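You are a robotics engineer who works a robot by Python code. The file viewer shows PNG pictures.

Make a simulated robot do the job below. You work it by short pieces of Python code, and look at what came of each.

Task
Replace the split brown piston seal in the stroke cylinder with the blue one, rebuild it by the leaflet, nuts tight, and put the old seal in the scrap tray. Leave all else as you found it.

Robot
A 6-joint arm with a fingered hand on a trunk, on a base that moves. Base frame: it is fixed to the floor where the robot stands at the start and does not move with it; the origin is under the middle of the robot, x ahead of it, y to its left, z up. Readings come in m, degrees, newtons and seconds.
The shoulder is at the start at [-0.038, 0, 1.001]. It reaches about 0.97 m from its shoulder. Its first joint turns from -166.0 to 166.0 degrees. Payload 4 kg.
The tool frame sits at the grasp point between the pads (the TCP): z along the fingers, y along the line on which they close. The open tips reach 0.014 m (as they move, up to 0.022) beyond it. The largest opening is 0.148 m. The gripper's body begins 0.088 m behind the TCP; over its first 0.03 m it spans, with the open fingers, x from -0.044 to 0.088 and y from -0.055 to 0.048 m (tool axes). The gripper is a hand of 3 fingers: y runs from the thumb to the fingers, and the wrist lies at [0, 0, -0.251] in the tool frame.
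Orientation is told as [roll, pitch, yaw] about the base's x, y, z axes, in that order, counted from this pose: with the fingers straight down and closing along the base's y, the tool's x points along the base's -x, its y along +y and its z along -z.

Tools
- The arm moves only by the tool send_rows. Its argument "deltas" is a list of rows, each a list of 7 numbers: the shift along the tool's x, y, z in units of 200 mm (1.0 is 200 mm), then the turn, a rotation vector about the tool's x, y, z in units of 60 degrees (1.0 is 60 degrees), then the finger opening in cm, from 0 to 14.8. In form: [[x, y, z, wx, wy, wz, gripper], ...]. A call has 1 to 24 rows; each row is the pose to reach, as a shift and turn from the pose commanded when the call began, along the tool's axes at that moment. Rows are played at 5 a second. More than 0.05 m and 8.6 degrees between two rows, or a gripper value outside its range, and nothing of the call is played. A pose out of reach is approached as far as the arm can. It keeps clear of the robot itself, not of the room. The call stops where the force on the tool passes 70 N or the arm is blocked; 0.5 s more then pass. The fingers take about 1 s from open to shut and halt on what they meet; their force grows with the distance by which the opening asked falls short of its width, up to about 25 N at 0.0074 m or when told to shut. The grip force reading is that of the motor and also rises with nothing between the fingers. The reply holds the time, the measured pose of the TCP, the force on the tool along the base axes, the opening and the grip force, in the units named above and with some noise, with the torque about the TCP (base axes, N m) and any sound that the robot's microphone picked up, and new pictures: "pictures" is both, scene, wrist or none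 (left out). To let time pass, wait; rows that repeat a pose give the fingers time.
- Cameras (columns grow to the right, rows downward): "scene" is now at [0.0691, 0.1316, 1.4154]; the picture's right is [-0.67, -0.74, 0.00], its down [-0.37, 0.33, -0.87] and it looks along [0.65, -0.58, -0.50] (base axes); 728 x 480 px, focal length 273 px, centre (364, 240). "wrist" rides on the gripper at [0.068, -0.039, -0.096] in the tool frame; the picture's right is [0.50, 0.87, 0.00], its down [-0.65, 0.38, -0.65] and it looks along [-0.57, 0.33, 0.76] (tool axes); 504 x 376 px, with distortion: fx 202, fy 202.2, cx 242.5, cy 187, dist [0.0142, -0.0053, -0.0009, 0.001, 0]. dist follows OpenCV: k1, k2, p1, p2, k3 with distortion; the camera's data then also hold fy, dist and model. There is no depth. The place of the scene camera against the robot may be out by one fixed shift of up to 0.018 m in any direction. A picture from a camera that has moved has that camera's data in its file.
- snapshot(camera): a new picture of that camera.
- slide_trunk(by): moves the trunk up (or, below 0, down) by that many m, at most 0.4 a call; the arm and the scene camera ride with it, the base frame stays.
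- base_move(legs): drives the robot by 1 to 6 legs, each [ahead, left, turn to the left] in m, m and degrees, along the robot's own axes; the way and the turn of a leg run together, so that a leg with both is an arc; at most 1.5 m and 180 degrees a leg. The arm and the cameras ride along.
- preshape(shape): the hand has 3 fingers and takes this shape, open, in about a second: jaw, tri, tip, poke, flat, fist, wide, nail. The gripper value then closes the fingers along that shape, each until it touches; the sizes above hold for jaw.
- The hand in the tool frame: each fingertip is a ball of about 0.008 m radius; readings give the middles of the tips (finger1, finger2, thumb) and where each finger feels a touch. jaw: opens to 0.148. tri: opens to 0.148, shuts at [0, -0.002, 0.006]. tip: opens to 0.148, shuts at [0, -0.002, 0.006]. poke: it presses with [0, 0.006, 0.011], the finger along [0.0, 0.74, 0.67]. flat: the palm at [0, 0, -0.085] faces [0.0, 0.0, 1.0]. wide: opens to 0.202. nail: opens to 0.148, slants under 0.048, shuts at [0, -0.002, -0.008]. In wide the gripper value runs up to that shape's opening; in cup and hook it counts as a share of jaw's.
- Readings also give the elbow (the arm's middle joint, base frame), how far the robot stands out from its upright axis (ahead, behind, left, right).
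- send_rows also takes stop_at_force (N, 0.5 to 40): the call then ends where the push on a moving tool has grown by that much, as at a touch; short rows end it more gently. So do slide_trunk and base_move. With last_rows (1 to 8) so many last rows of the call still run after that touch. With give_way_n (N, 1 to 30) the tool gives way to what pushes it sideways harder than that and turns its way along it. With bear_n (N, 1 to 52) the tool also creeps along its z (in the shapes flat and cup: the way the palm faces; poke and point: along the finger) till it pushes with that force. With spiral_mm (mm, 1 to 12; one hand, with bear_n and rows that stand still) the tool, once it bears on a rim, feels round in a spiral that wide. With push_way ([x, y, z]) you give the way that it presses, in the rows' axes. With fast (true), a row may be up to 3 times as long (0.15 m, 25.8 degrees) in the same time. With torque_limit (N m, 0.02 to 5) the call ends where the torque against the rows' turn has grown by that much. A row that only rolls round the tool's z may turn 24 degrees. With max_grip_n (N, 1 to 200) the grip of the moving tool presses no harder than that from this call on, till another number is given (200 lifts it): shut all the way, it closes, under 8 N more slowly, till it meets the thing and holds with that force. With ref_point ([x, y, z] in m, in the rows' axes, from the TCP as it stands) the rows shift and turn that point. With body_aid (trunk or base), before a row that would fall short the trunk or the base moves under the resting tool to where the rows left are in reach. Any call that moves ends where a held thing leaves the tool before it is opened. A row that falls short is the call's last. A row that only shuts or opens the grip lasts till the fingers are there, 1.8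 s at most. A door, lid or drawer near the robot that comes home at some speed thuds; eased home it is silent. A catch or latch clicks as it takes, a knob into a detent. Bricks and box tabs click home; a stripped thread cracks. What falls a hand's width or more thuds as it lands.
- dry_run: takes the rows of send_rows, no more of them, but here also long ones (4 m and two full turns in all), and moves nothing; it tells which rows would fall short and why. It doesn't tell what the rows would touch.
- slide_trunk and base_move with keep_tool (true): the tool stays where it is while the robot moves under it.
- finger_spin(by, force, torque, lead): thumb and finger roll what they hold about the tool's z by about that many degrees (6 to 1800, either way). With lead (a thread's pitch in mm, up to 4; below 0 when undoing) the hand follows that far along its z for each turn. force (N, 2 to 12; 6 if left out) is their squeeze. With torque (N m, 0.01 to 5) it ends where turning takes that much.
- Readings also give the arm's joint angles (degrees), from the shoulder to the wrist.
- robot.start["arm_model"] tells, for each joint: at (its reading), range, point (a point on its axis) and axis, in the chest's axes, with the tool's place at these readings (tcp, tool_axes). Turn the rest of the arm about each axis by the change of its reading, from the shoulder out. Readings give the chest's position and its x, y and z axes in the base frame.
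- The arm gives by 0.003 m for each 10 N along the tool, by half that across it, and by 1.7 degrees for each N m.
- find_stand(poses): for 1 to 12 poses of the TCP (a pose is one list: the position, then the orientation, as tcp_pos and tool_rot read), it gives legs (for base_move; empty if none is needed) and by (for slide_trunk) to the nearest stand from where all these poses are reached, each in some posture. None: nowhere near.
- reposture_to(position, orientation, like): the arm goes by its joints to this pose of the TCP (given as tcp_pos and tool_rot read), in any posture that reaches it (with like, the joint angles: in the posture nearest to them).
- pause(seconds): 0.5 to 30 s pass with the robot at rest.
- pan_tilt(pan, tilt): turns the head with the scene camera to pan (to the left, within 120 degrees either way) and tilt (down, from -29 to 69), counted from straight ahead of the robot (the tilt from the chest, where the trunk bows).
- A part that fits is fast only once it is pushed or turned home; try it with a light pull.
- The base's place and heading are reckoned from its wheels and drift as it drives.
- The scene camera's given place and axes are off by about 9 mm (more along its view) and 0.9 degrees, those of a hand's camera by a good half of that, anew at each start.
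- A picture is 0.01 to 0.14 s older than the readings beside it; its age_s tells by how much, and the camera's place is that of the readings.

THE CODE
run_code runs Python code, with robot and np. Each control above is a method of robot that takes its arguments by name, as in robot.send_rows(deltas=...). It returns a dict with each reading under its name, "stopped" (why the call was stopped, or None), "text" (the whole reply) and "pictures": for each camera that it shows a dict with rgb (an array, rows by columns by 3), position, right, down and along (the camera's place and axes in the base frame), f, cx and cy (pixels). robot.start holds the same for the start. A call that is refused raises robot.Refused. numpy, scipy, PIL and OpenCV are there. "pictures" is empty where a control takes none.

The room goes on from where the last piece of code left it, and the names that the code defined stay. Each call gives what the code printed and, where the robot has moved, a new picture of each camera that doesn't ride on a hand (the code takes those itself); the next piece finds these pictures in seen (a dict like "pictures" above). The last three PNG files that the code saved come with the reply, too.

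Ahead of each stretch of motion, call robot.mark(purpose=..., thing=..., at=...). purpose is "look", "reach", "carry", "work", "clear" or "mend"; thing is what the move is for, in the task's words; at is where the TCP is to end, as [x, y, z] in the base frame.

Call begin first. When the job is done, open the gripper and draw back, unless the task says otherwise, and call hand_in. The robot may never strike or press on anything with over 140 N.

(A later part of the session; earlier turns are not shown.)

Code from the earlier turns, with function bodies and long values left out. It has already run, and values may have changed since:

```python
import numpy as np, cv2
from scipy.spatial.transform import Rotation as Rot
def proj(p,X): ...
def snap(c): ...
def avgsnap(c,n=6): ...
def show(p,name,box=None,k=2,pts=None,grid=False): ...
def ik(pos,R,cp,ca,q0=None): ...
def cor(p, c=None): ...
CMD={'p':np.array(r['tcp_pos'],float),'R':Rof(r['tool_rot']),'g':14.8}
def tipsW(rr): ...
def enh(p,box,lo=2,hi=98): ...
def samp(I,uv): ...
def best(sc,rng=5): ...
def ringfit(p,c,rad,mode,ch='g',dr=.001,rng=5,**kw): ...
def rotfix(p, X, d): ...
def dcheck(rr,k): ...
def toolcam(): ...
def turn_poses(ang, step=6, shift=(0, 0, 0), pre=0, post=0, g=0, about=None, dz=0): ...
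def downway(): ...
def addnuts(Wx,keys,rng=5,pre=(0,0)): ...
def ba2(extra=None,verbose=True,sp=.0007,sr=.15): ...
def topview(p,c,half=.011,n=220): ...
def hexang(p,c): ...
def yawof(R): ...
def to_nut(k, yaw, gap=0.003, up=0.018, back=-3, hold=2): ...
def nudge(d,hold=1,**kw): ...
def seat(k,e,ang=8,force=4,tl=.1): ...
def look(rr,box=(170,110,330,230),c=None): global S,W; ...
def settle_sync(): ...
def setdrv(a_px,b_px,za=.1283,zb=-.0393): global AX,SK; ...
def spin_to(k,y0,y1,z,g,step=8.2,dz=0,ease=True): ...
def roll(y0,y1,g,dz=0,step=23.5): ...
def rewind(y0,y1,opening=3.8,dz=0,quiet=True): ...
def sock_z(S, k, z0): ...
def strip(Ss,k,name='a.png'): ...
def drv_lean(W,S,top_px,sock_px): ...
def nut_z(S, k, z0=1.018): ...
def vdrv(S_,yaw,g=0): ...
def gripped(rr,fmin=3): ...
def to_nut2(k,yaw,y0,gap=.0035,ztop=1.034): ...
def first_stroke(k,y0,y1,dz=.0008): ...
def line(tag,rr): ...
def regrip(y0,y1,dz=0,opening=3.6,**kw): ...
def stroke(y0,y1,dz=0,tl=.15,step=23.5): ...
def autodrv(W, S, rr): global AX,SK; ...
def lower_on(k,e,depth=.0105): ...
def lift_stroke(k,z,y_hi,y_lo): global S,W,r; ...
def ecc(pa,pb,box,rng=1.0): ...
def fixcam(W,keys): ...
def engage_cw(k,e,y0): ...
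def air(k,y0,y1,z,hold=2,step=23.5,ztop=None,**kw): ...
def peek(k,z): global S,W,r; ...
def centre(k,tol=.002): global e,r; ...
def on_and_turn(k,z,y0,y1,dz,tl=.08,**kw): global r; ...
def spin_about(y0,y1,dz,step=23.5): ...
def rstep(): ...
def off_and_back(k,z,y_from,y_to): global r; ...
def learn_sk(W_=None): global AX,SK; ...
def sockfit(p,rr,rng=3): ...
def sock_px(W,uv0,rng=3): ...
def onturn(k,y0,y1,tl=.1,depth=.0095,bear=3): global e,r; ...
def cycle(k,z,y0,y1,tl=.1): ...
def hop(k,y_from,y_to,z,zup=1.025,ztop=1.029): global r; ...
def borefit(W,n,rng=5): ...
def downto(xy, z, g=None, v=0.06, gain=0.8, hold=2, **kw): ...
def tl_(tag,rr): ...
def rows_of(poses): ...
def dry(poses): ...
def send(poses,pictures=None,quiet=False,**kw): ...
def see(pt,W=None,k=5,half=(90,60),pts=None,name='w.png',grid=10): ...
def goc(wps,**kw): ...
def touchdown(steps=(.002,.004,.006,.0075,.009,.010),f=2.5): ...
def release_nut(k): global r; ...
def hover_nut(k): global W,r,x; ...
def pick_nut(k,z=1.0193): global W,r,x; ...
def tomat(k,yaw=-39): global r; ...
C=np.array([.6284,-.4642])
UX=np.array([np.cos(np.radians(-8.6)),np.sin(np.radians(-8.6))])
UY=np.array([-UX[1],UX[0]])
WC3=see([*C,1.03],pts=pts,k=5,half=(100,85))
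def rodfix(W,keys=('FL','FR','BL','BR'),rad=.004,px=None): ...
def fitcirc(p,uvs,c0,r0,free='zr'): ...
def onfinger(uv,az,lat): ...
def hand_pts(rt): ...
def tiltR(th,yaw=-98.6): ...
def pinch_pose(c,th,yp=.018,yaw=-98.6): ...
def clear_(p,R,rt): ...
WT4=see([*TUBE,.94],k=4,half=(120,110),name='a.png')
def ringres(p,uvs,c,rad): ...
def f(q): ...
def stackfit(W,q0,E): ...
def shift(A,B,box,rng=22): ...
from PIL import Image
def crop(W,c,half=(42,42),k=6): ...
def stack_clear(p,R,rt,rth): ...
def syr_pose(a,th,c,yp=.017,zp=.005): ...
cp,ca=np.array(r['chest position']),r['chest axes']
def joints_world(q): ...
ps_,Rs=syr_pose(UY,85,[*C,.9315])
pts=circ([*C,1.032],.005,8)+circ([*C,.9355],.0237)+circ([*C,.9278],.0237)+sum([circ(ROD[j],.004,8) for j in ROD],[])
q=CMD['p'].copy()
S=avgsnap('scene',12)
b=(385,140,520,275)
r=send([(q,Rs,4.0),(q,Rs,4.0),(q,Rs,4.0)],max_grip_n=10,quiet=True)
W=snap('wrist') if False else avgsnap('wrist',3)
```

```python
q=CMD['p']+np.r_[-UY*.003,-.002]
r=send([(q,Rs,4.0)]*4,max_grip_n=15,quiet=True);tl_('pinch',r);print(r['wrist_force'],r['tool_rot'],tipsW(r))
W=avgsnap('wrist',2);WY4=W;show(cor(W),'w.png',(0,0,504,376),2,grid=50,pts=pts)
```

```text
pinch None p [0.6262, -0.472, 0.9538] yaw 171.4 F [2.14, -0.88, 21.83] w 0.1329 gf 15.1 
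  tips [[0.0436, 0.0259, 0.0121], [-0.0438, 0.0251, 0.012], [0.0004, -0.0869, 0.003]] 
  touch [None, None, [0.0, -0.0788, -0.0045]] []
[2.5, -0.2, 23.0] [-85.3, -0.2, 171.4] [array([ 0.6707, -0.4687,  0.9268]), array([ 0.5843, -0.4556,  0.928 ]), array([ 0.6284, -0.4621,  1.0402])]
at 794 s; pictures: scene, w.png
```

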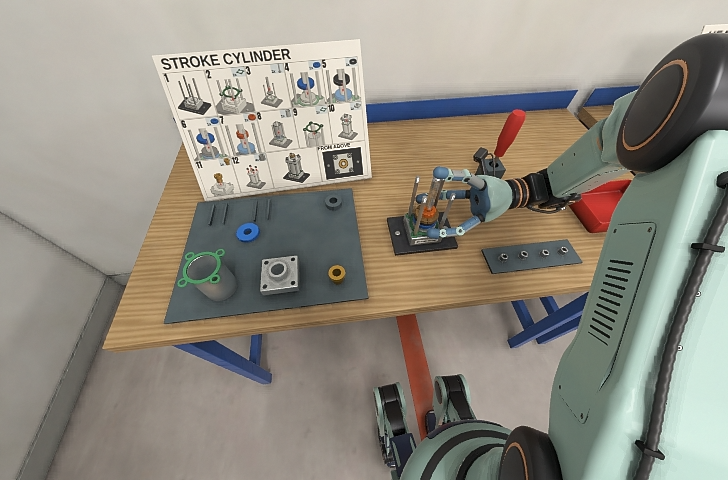

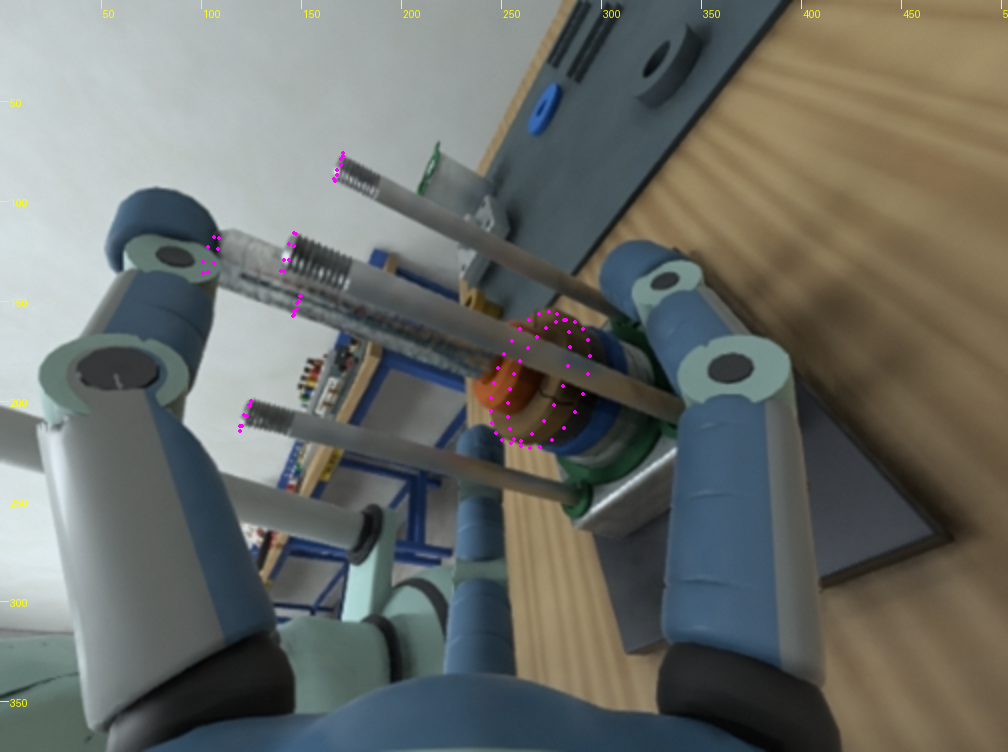

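```python
q=CMD['p']+np.r_[-UY*.001+UX*.0005,-.006]
r=send([(q,Rs,4.0)]*4,max_grip_n=200,quiet=True);tl_('pinch',r);print(r['wrist_force'],r['tool_rot'],tipsW(r))
W=avgsnap('wrist',2);WY5=W;show(cor(W),'w.png',(0,0,504,376),2,grid=50,pts=pts)
```

```text
pinch None p [0.6271, -0.4722, 0.9519] yaw 171.6 F [0.86, 0.68, 35.84] w 0.0703 gf 25.6 
  tips [[0.0298, 0.0167, 0.0118], [-0.0314, 0.0168, 0.0119], [0.0002, -0.0887, 0.0015]] 
  touch [[0.024, 0.017, 0.0114], [-0.024, 0.0171, 0.0122], [0.0003, -0.0821, -0.0036]] []
[1.5, 0.8, 35.3] [-85.5, 0.0, 171.6] [array([ 0.6581, -0.4662,  0.9343]), array([ 0.5976, -0.4572,  0.9342]), array([ 0.6285, -0.4639,  1.0402])]
at 797 s; pictures: scene, w.png
```

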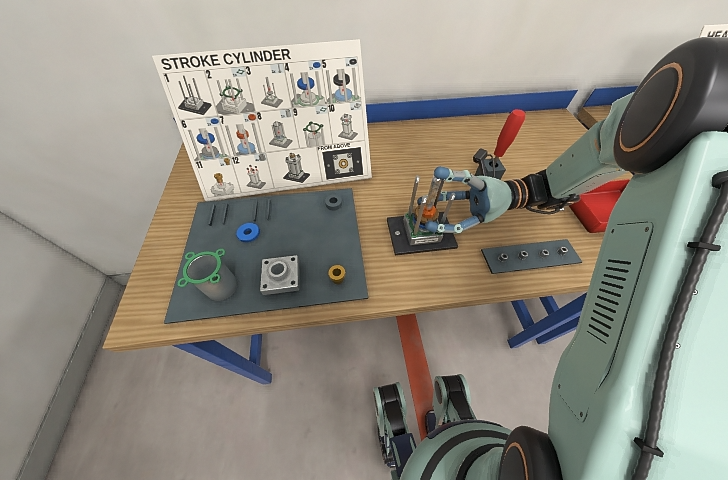

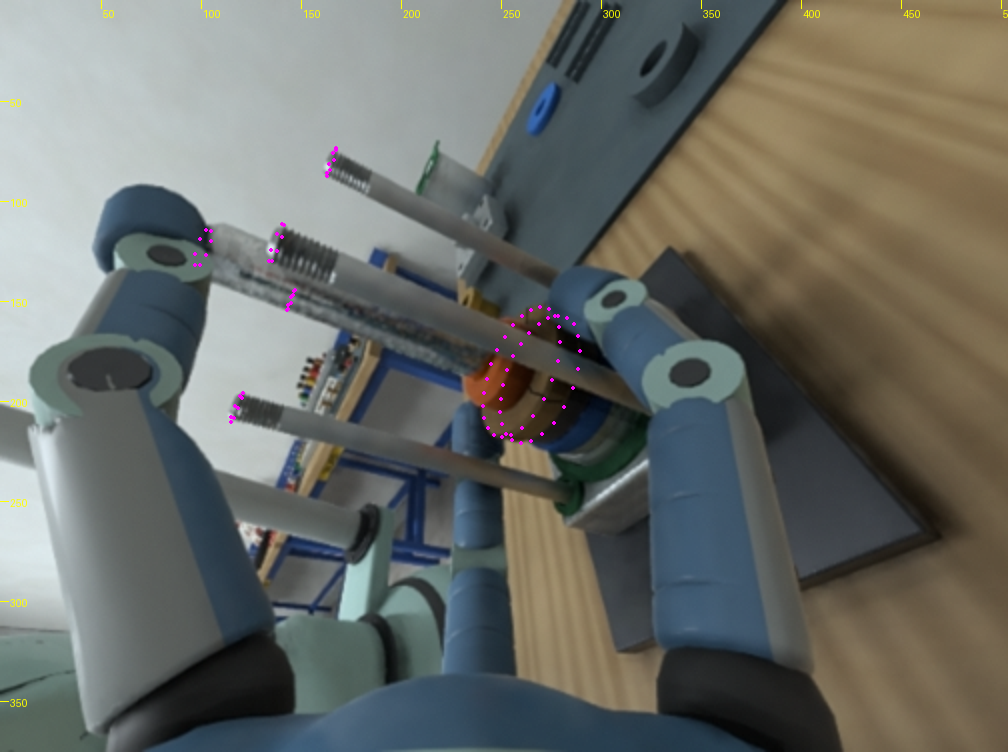

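```python
q0=CMD['p'].copy();q=q0+np.r_[-UY*.0005,-.0045]
r=send([(q0,Rs,5.8),(q,Rs,5.8),(q,Rs,5.8),(q,Rs,5.8),(q,Rs,2.5),(q,Rs,2.5),(q,Rs,2.5)],quiet=True);tl_('pinch',r);print(r['wrist_force'],r['tool_rot'],tipsW(r))
W=avgsnap('wrist',2);WY6=W;show(cor(enh(W,(200,120,340,250))),'w.png',(200,120,340,250),7,grid=10,pts=list(tipsW(r)))
```

```text
pinch None p [0.6276, -0.475, 0.9477] yaw 171.4 F [2.12, -0.91, 36.55] w 0.0698 gf 25.1 
  tips [[0.0298, 0.0167, 0.0118], [-0.03, 0.016, 0.0114], [-0.0001, -0.0911, 0.001]] 
  touch [[0.024, 0.0158, 0.0114], [-0.0244, 0.0158, 0.0122], [0.0, -0.0849, -0.0022]] []
[1.4, -1.9, 36.2] [-85.7, -0.1, 171.4] [array([ 0.6586, -0.4691,  0.9301]), array([ 0.5994, -0.4605,  0.9309]), array([ 0.6288, -0.4673,  1.0385])]
at 811 s; pictures: scene, w.png
```

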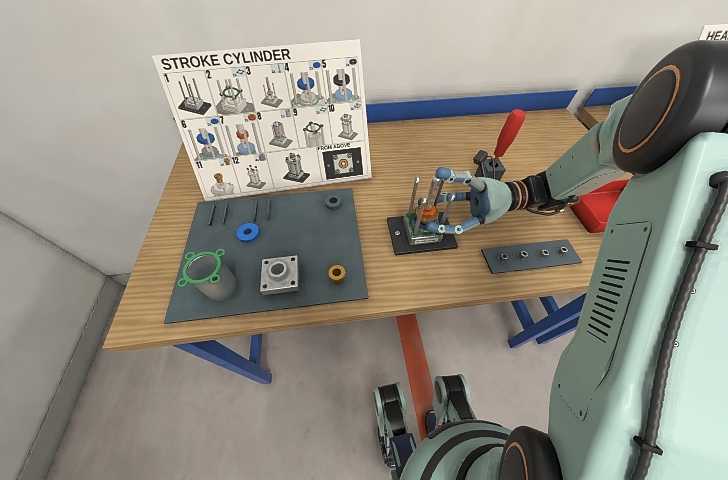

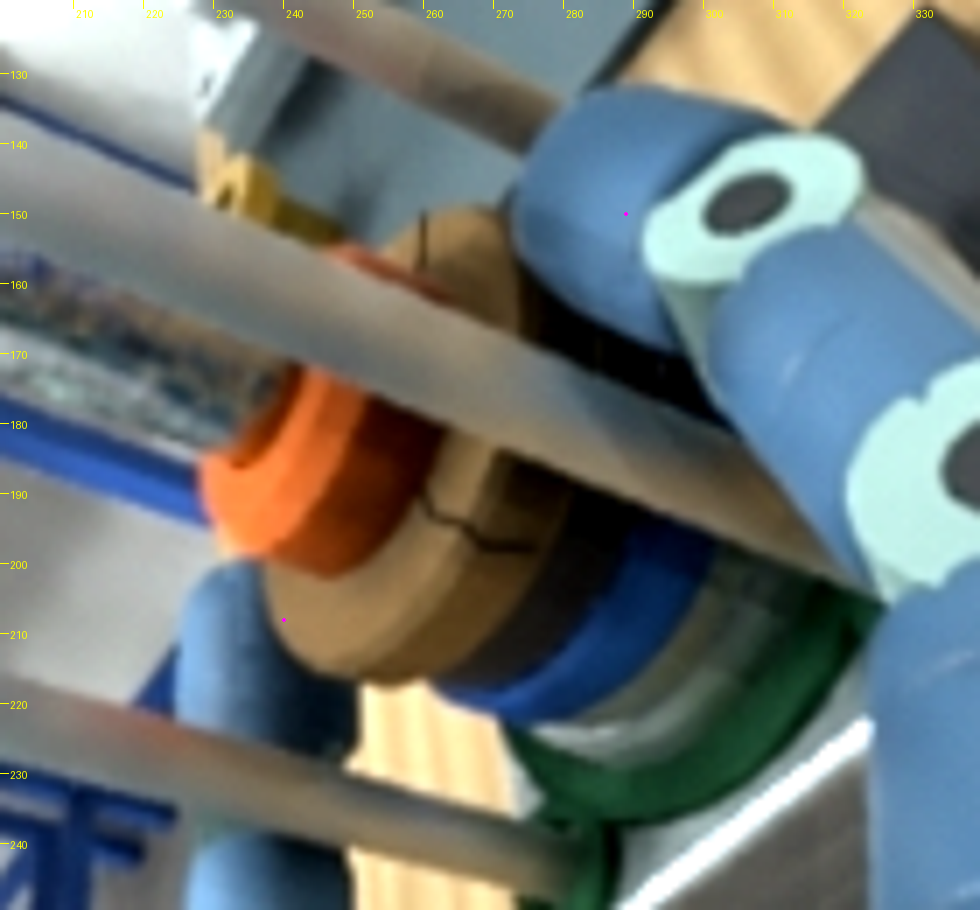

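```python
q=CMD['p'].copy()
r=send([(q+np.r_[UY*min(.002,z*.4),z],Rs,2.5) for z in(.0015,.003,.005,.007,.009,.011,.013,.015,.015,.015)],quiet=True);tl_('lift',r);print(r['wrist_force'],r['tool_rot'],tipsW(r));print(r['text'][-400:])
W=avgsnap('wrist',2);WY7=W;show(cor(enh(W,(180,110,340,250))),'w.png',(180,110,340,250),6,grid=10,pts=list(tipsW(r)));show(W,'a.png',(0,0,504,376),2,grid=50)
```

```text
lift None p [0.6279, -0.4751, 0.959] yaw 171.5 F [-0.43, -5.23, 24.28] w 0.0678 gf 25.0 
  tips [[0.0276, 0.0152, 0.0109], [-0.0269, 0.015, 0.0112], [-0.0002, -0.0811, 0.0046]] 
  touch [None, [-0.0303, 0.0225, -0.0138], [-0.0005, -0.075, -0.0004]] []
[-0.5, -5.9, 24.9] [-86.1, 0.0, 171.5] [array([ 0.6567, -0.4694,  0.9431]), array([ 0.6028, -0.4611,  0.9433]), array([ 0.6292, -0.4651,  1.0396])]
0, 105.5, 26.9]
elbow: [0.4309, -0.5703, 1.2452]
joints allow a turn about the tool's z of: [140.0, -190.0]
trunk travel left (down, up): [-0.15, 0.167]
robot x, y, heading: [0.2246, -0.4209, -8.2]
stands out: [0.498, 0.316, 0.343, 0.29]
chest position: [0.1588, -0.4126, 1.007]
chest axes: [[0.9704, -0.1422, -0.195], [0.1451, 0.9894, 0.0006], [0.1929, -0.0289, 0.9808]]
head pan, tilt: [-8.1, 55.0]
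at 816 s; pictures: scene, w.png, a.png
```

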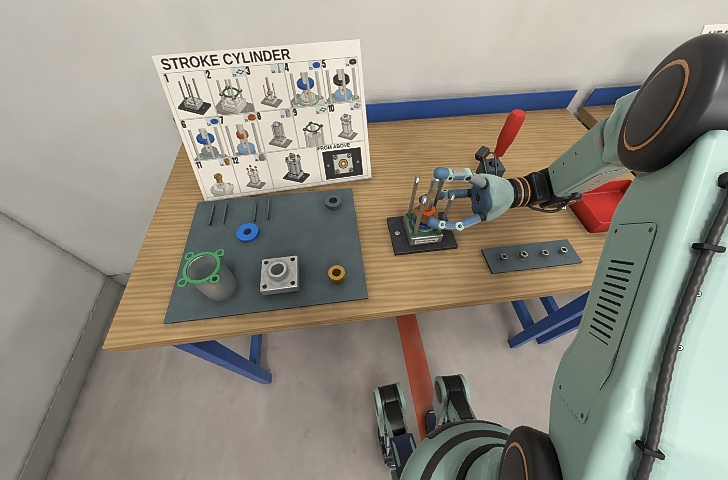

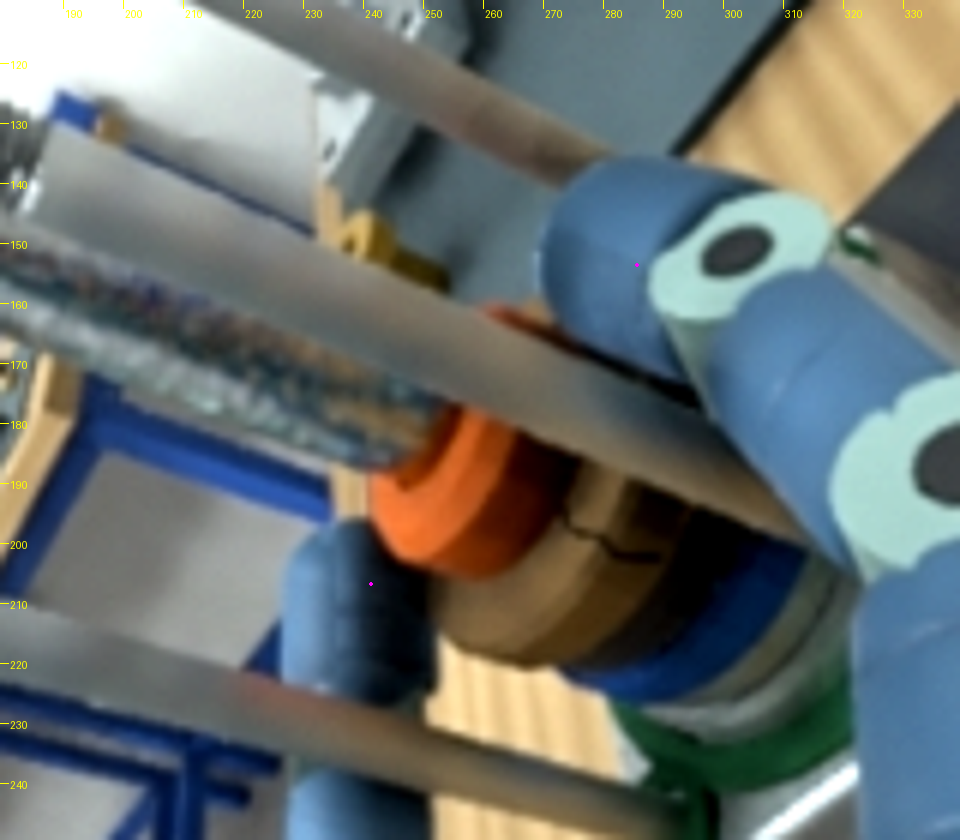

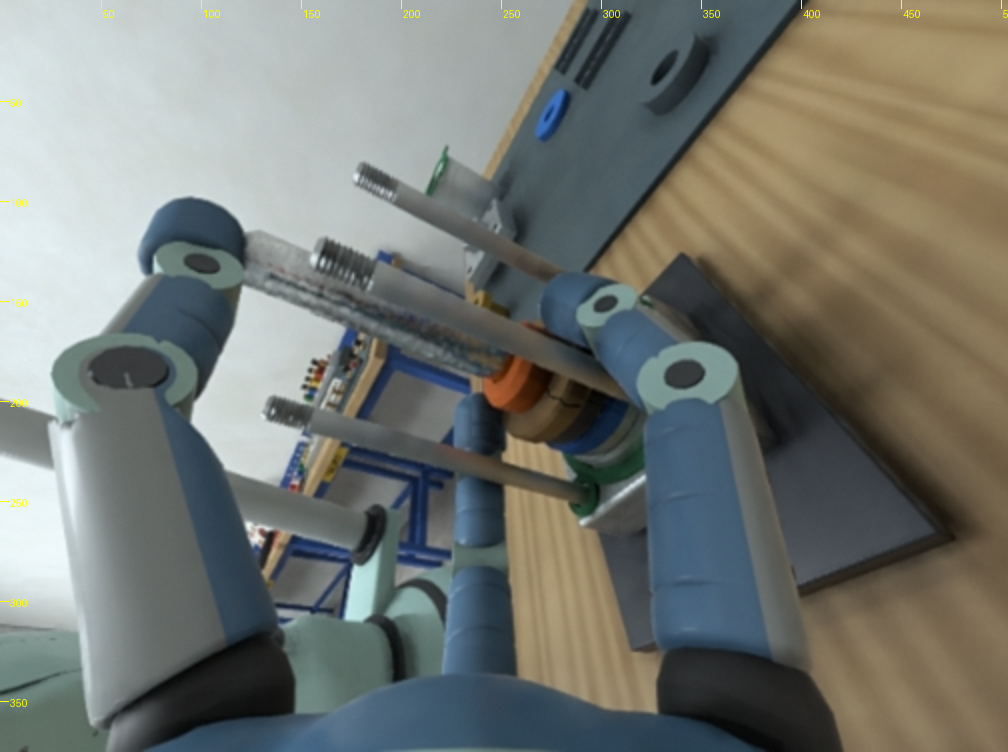

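```python
JW={}
for rt,zt,dpx,mpx in((34.5,11.8,(308,149),(344,186)),(50.5,12,(333,140),(365,184)),(60,11,(349,135),(377,183)),(85,4,(402,124),(417,185)),(110,-12,(469,116),(451,189))):
    JW[rt]=(zt,*onfinger(dpx,30,.009),*onfinger(mpx,30,.011));print(rt,JW[rt])
def wide_pts(rt):
    ks=sorted(JW);v=[np.interp(rt,ks,[JW[k][i] for k in ks]) for i in range(5)];tip,dis,mid=(rt,v[0]),v[1:3],v[3:5];out=[]
    for nm,az in(('f1',30),('f2',150),('th',-90)):
        a=np.array([np.cos(np.radians(az)),np.sin(np.radians(az)),0]);Z=np.array([0,0,1.])
        for ln,p0,p1,r0,r1 in(('prox',(39,-89),mid,13,11),('mid',mid,dis,11,9),('dist',dis,tip,9,8.5)):
            for s in np.linspace(0,1,14):
                q_=np.array(p0)*(1-s)+np.array(p1)*s;out.append((nm+ln,(a*q_[0]+Z*q_[1])*1e-3,(r0+(r1-r0)*s)*1e-3))
    return out
def clear_w(p,R,rt):
    global hand_pts
    h=hand_pts;hand_pts=wide_pts
    try: return clear_(p,R,rt)
    finally: hand_pts=h
def hook_pose(gam,phi,th=87.5,zf=.9245,lat=.0300,hf=0.):
    a=Rot.from_euler('z',-gam,degrees=True).apply(np.r_[UY,0])[:2];_,R=syr_pose(a,th,[0,0,0]);side=R[:,0].copy()
    R=R@Rot.from_euler('z',phi,degrees=True).as_matrix()
    u2=R@np.array([-.866,.5,0]);ut=R@np.array([0,-1.,0])
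    # radii from: finger tip at the rim, thumb tip over the rod
    A=np.array([[-(u2@side),ut@side],[-u2[2],ut[2]]]);rf,rt=np.linalg.solve(A,[lat,1.039-zf])
    tipf=np.r_[C,zf]-side*lat+np.r_[a,0]*hf;p=tipf-u2*rf-R[:,2]*.010
    return p,R,rf,rt,p+ut*rt+R[:,2]*.010
for gam in(10,15,20):
  for phi in(-15,):
    p,R,rf,rt,tt=hook_pose(gam,phi);print(gam,phi,p.round(4),round(rf,4),round(rt,4),tt-np.r_[C,0],ik(p,R,cp,ca,r['joint angles'])[0]);print('  ',clear_w(p,R,rf*1e3));print('  ',clear_w(p,R,78))
```

```text
34.5 (11.8, 45.9, -8.9, 51.2, -42.6)
50.5 (12, 57.6, -10.7, 57.2, -45.1)
60 (11, 64.3, -12.4, 60.3, -46.5)
85 (4, 81.5, -20.4, 68.5, -52.4)
110 (-12, 96.0, -30.9, 73.7, -57.2)
10 -15 [ 0.6428 -0.4774  0.9728] 0.0677 0.0691 [0.0016 0.0047 1.039 ] [ 30.  30.   0. 109.  74. 102.  12.]
   {'FL': (9.6, 'f2dist'), 'FR': (-3.8, 'f2mid'), 'BR': (28.6, 'thmid'), 'BL': (30.5, 'thdist'), 'piston': (-2.8, 'thdist'), 'block': (16.3, 'f2mid'), 'plate': (42.2, 'f2mid')}
   {'FL': (13.8, 'f2dist'), 'FR': (1.4, 'f2mid'), 'BR': (34.4, 'thmid'), 'BL': (40.1, 'thdist'), 'piston': (7.0, 'thdist'), 'block': (10.1, 'f2dist'), 'plate': (35.9, 'f2dist')}
15 -15 [ 0.6416 -0.4786  0.9728] 0.0677 0.0691 [0.002  0.0046 1.039 ] [ 32.  29.   0. 114.  77. 100.  11.]
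   {'FL': (7.0, 'f2dist'), 'FR': (-1.5, 'f2mid'), 'BR': (30.3, 'thmid'), 'BL': (30.4, 'thdist'), 'piston': (-2.8, 'thdist'), 'block': (16.3, 'f2mid'), 'plate': (42.2, 'f2mid')}
   {'FL': (10.8, 'f2dist'), 'FR': (3.5, 'f2mid'), 'BR': (36.3, 'thmid'), 'BL': (40.0, 'thdist'), 'piston': (7.0, 'thdist'), 'block': (10.1, 'f2dist'), 'plate': (35.9, 'f2dist')}
20 -15 [ 0.6403 -0.4797  0.9728] 0.0677 0.0691 [0.0024 0.0044 1.039 ] [ 32.  27.   0. 118.  81.  98.   9.]
   {'FL': (4.4, 'f2dist'), 'FR': (1.0, 'f2mid'), 'BR': (31.5, 'thdist'), 'BL': (30.3, 'thdist'), 'piston': (-2.8, 'thdist'), 'block': (16.5, 'f2dist'), 'plate': (42.2, 'f2mid')}
   {'FL': (7.7, 'f2dist'), 'FR': (5.8, 'f2mid'), 'BR': (38.1, 'thmid'), 'BL': (39.8, 'thdist'), 'piston': (7.0, 'thdist'), 'block': (10.0, 'f2dist'), 'plate': (35.9, 'f2dist')}
at 816 s; pictures: none, as the robot has not moved
```

```python
import inspect, os
S=avgsnap('scene',6) if 'avgsnap' in globals() else snap('scene')
W=avgsnap('wrist',6)
show(S,'s.png',k=2);show(W,'w.png',k=3)
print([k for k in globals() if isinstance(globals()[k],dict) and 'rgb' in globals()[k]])
print(robot.start.keys()); print(robot.start['text'][:3000])
```

```text
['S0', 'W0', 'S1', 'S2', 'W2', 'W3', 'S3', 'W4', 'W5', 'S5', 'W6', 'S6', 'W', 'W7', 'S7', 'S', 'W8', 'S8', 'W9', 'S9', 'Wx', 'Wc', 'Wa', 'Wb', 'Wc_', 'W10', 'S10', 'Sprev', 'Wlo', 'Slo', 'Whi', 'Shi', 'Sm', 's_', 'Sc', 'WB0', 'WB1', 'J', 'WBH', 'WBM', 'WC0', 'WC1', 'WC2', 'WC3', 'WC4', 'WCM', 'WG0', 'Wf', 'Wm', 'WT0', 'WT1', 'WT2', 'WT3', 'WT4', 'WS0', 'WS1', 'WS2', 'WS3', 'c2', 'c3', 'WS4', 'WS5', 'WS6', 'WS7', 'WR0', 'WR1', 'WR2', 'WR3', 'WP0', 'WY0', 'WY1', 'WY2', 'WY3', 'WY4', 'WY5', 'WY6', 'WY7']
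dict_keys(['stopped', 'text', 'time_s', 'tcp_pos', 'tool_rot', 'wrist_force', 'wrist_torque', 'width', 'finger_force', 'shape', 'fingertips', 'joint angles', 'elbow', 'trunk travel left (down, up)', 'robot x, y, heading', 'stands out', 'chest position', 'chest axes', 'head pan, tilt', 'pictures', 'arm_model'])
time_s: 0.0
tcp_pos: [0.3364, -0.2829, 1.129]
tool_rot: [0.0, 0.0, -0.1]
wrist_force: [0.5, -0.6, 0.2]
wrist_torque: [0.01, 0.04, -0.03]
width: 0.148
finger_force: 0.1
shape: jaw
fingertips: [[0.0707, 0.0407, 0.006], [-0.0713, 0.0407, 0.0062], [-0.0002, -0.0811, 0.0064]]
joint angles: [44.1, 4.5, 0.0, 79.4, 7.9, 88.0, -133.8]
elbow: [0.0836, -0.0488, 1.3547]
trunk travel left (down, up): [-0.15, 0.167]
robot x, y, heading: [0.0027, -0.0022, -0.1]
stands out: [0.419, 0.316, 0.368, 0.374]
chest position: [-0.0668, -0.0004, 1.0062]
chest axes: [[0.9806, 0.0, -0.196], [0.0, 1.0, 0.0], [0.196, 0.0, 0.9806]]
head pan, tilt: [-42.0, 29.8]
at 820 s; pictures: s.png, w.png
```

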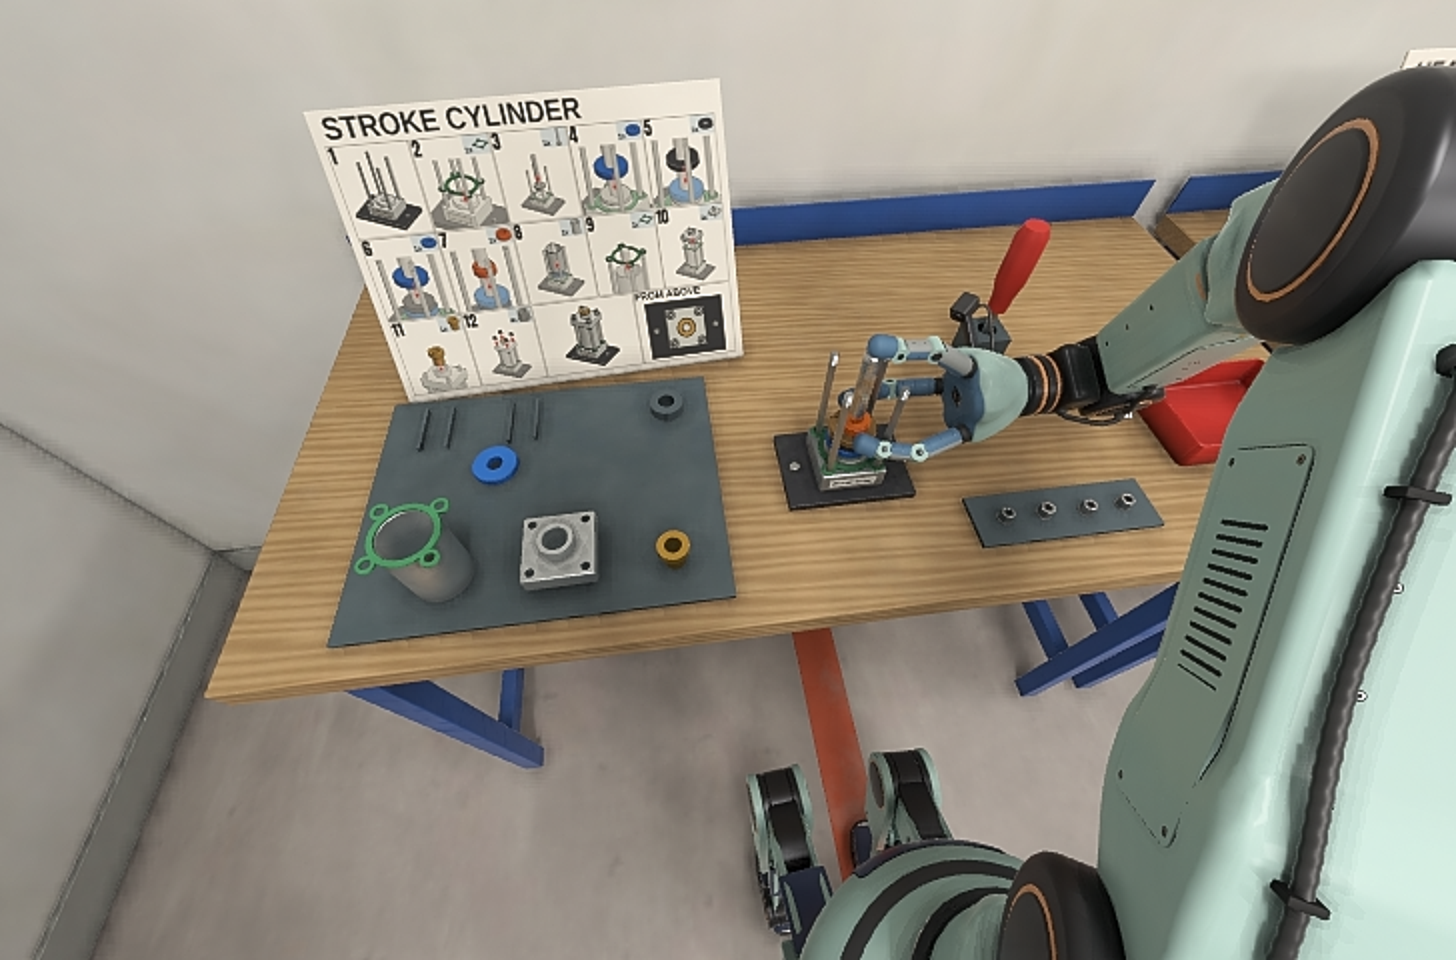

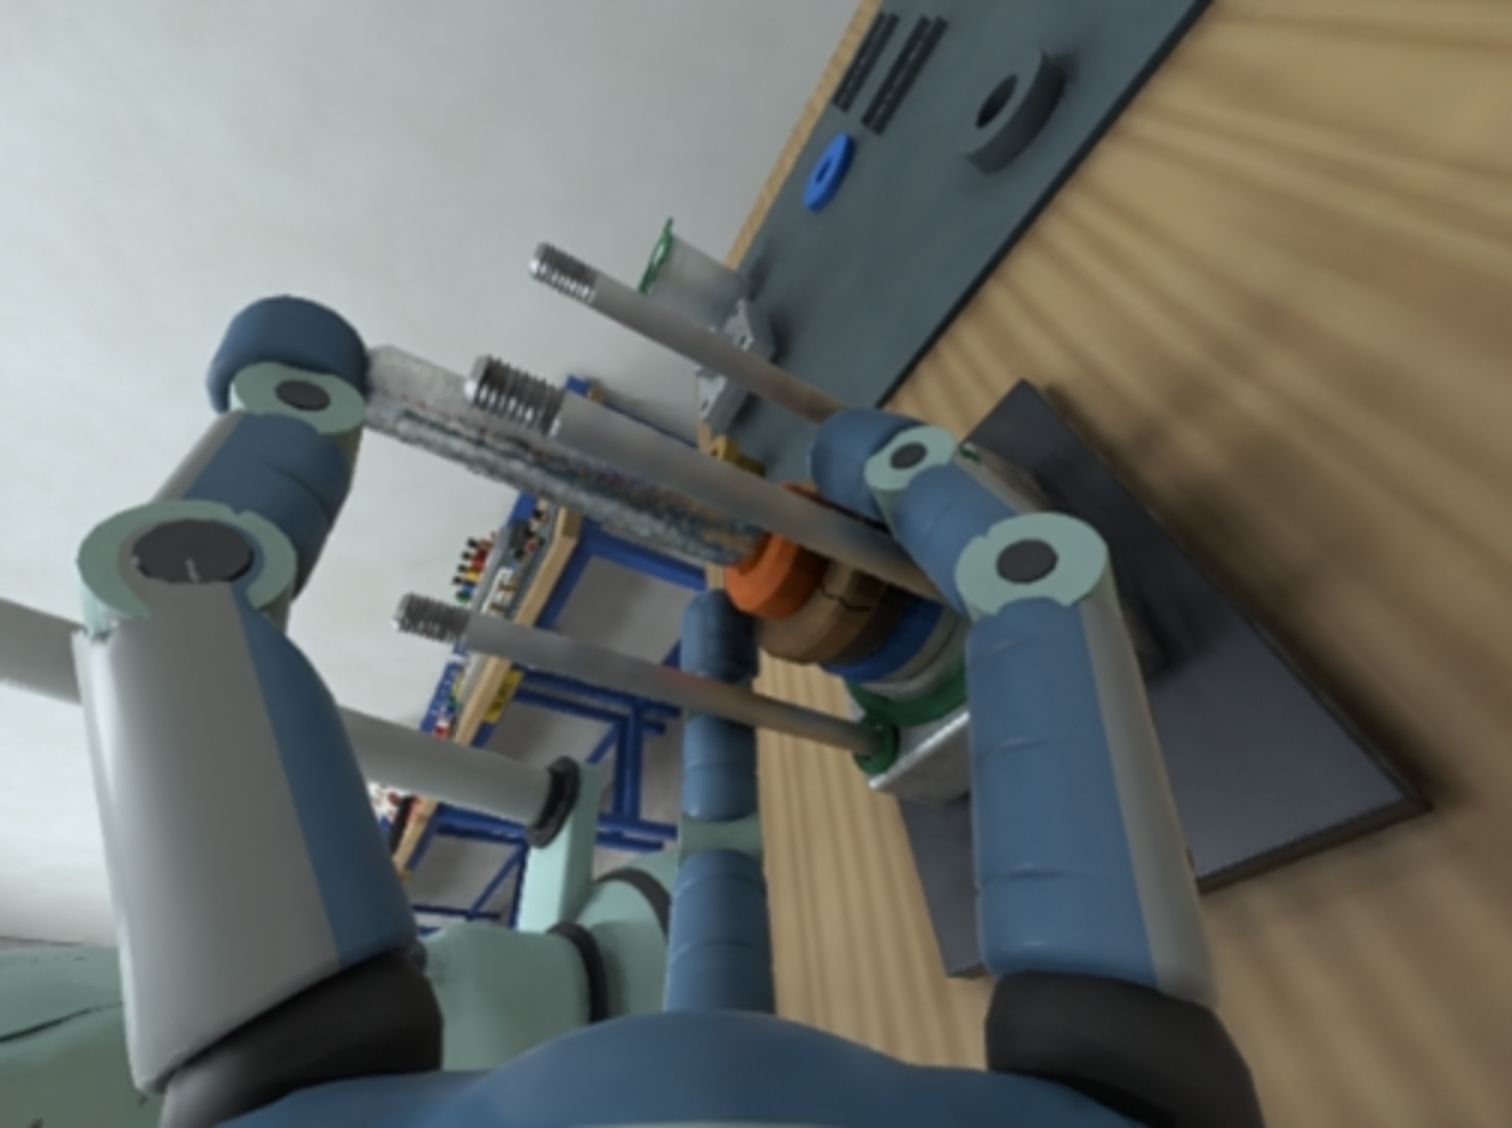

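```python
S=avgsnap('scene',16)
show(S,'s.png',box=(160,50,380,205),k=7)
# which stored pictures show the leaflet largest?
LP=np.array([0.83,-0.12,0.97])
out=[]
for k in list(globals()):
    v=globals()[k]
    if isinstance(v,dict) and 'rgb' in v:
        try:
            d=(LP-np.array(v['position']))@np.array(v['along']);uv=proj(v,[LP])[0]
            if d>0 and 0<uv[0]<v['rgb'].shape[1] and 0<uv[1]<v['rgb'].shape[0]: out.append((round(v['f']/d),k,np.round(uv)))
        except Exception as ex: pass
print(sorted(out,key=lambda x:-x[0])[:15])
```

```text
[(1215, 'W3', array([491., 115.])), (847, 'WT3', array([197., 348.])), (834, 'WCM', array([297., 344.])), (817, 'Wm', array([294., 343.])), (806, 'WBM', array([384., 355.])), (732, 'WT4', array([205., 302.])), (691, 'WC3', array([501., 214.])), (546, 'Wa', array([453., 159.])), (546, 'Wlo', array([ 23., 188.])), (466, 'S5', array([246., 174.])), (466, 'Sc', array([244., 167.])), (465, 'S2', array([246., 174.])), (465, 'S3', array([246., 174.])), (465, 'S6', array([246., 174.])), (465, 'S7', array([246., 174.]))]
at 826 s; pictures: s.png
```

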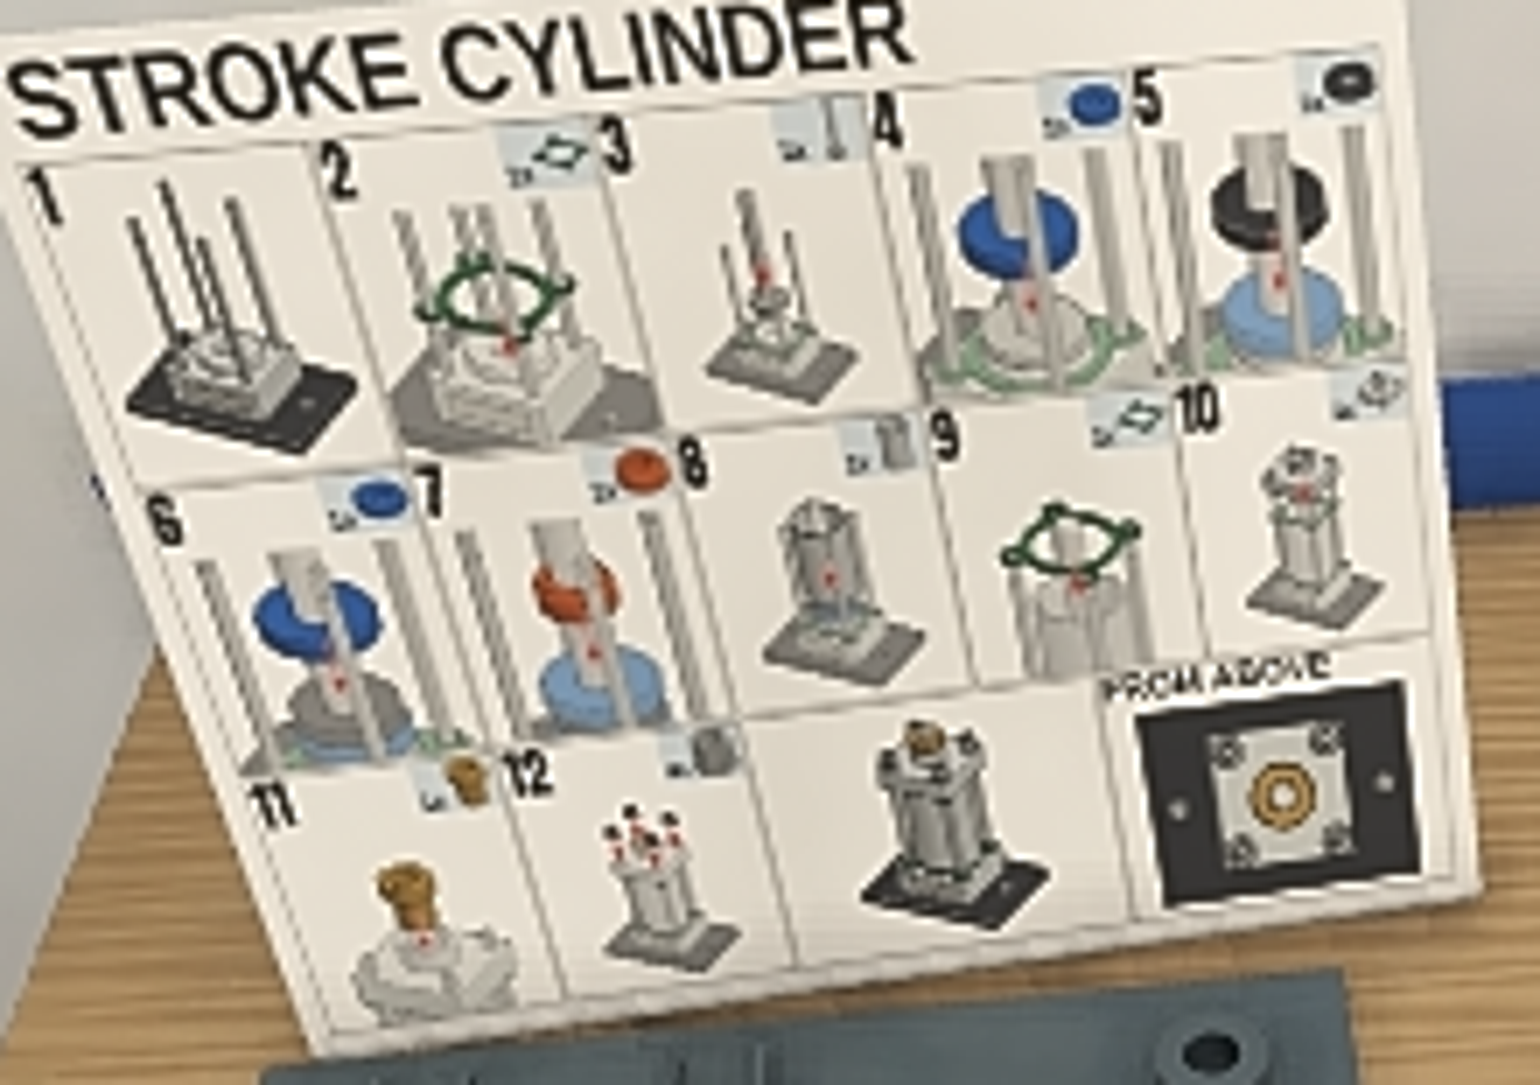

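```python
ims=[Image.fromarray(globals()[k]['rgb']) for k in ['W3','WT3','WCM','WBM','WT4','WC3']]
M=Image.new('RGB',(504*3,376*2))
for i,im in enumerate(ims): M.paste(im,((i%3)*504,(i//3)*376))
M.save('a.png')
ims=[Image.fromarray(globals()[k]['rgb']) for k in ['WS1','WS3','WS4','WS5','WS6','WS7','WR1','WR2','WR3']]
M=Image.new('RGB',(504*3,376*3))
for i,im in enumerate(ims): M.paste(im,((i%3)*504,(i//3)*376))
M.save('b.png')
```

```text
at 826 s; pictures: a.png, b.png
```

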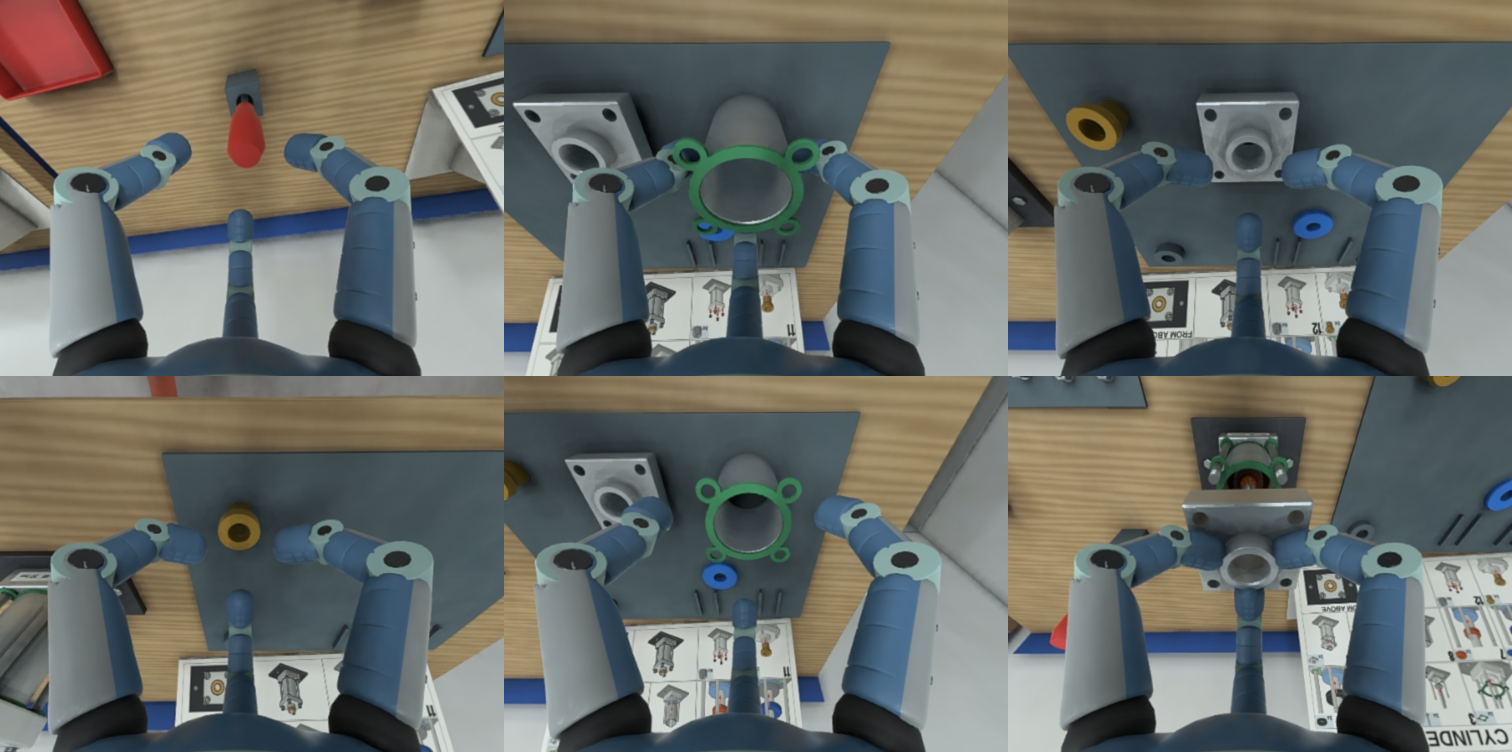

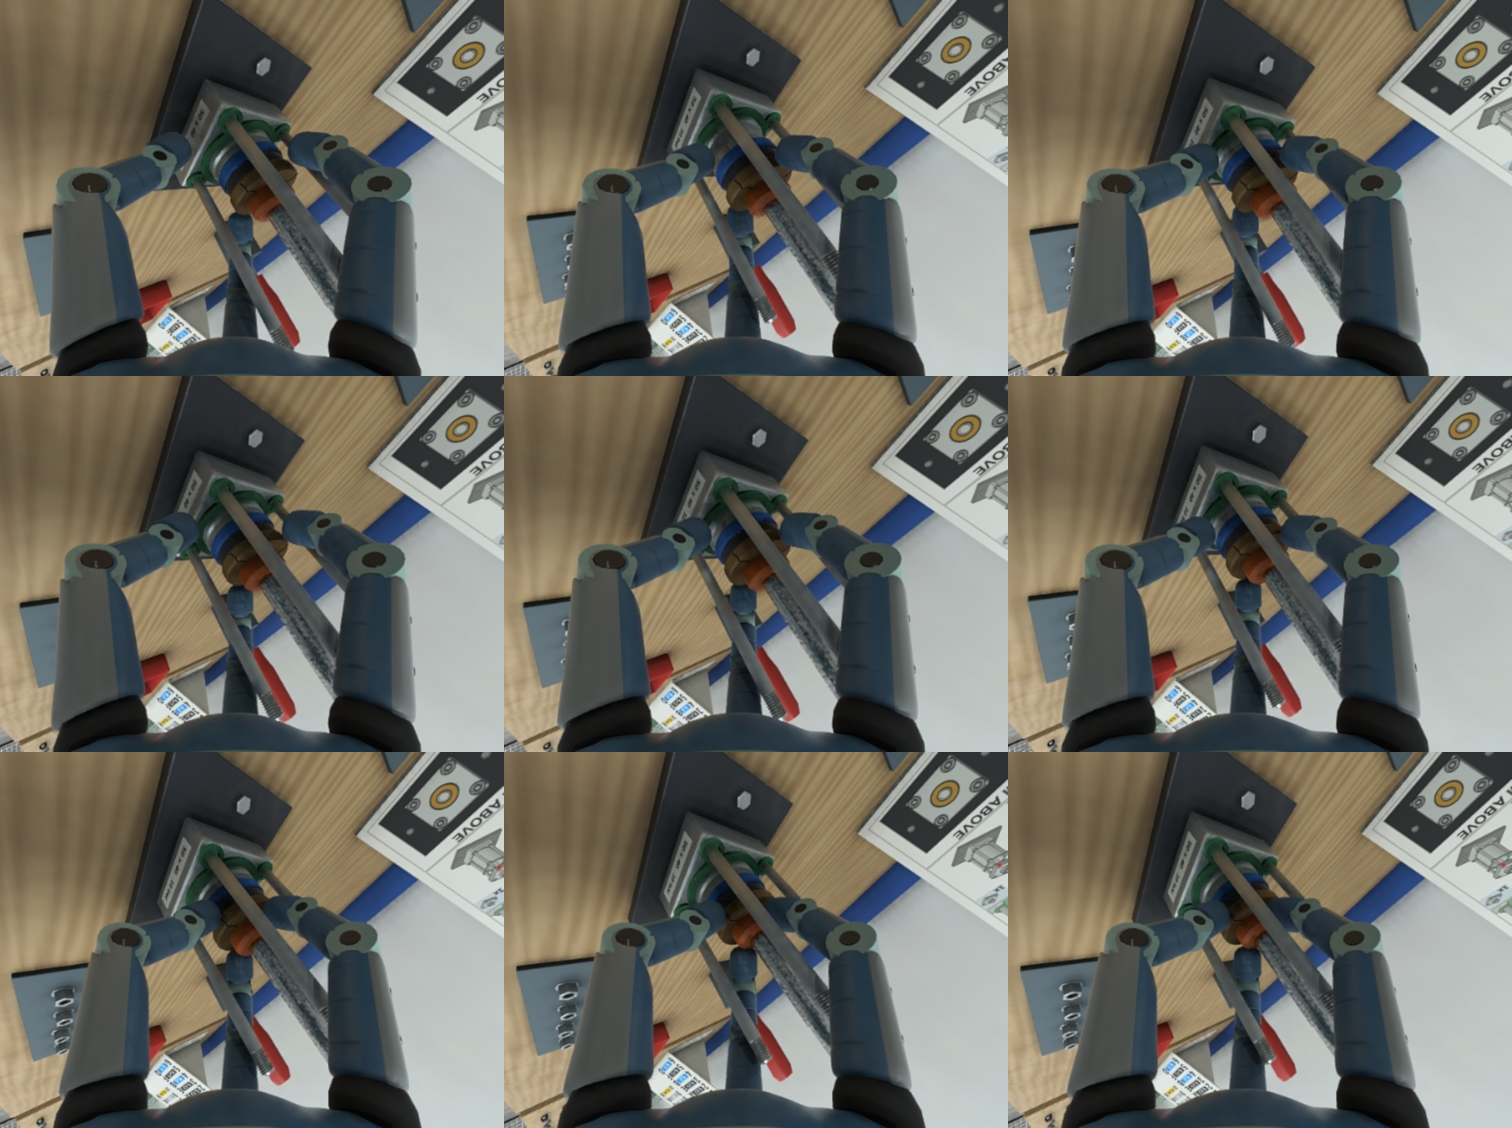

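```python
a=Image.fromarray(WC3['rgb']).crop((370,220,504,376)).rotate(180).resize((134*6,156*6),Image.BICUBIC)
b=Image.fromarray(WT4['rgb']).crop((150,290,300,376)).rotate(180).resize((150*5,86*5),Image.BICUBIC)
M=Image.new('RGB',(1560,940));M.paste(a,(0,0));M.paste(b,(806,0));M.save('a.png')
W=avgsnap('wrist',10);show(W,'w.png',box=(210,130,340,250),k=9)
```

```text
at 829 s; pictures: a.png, w.png
```

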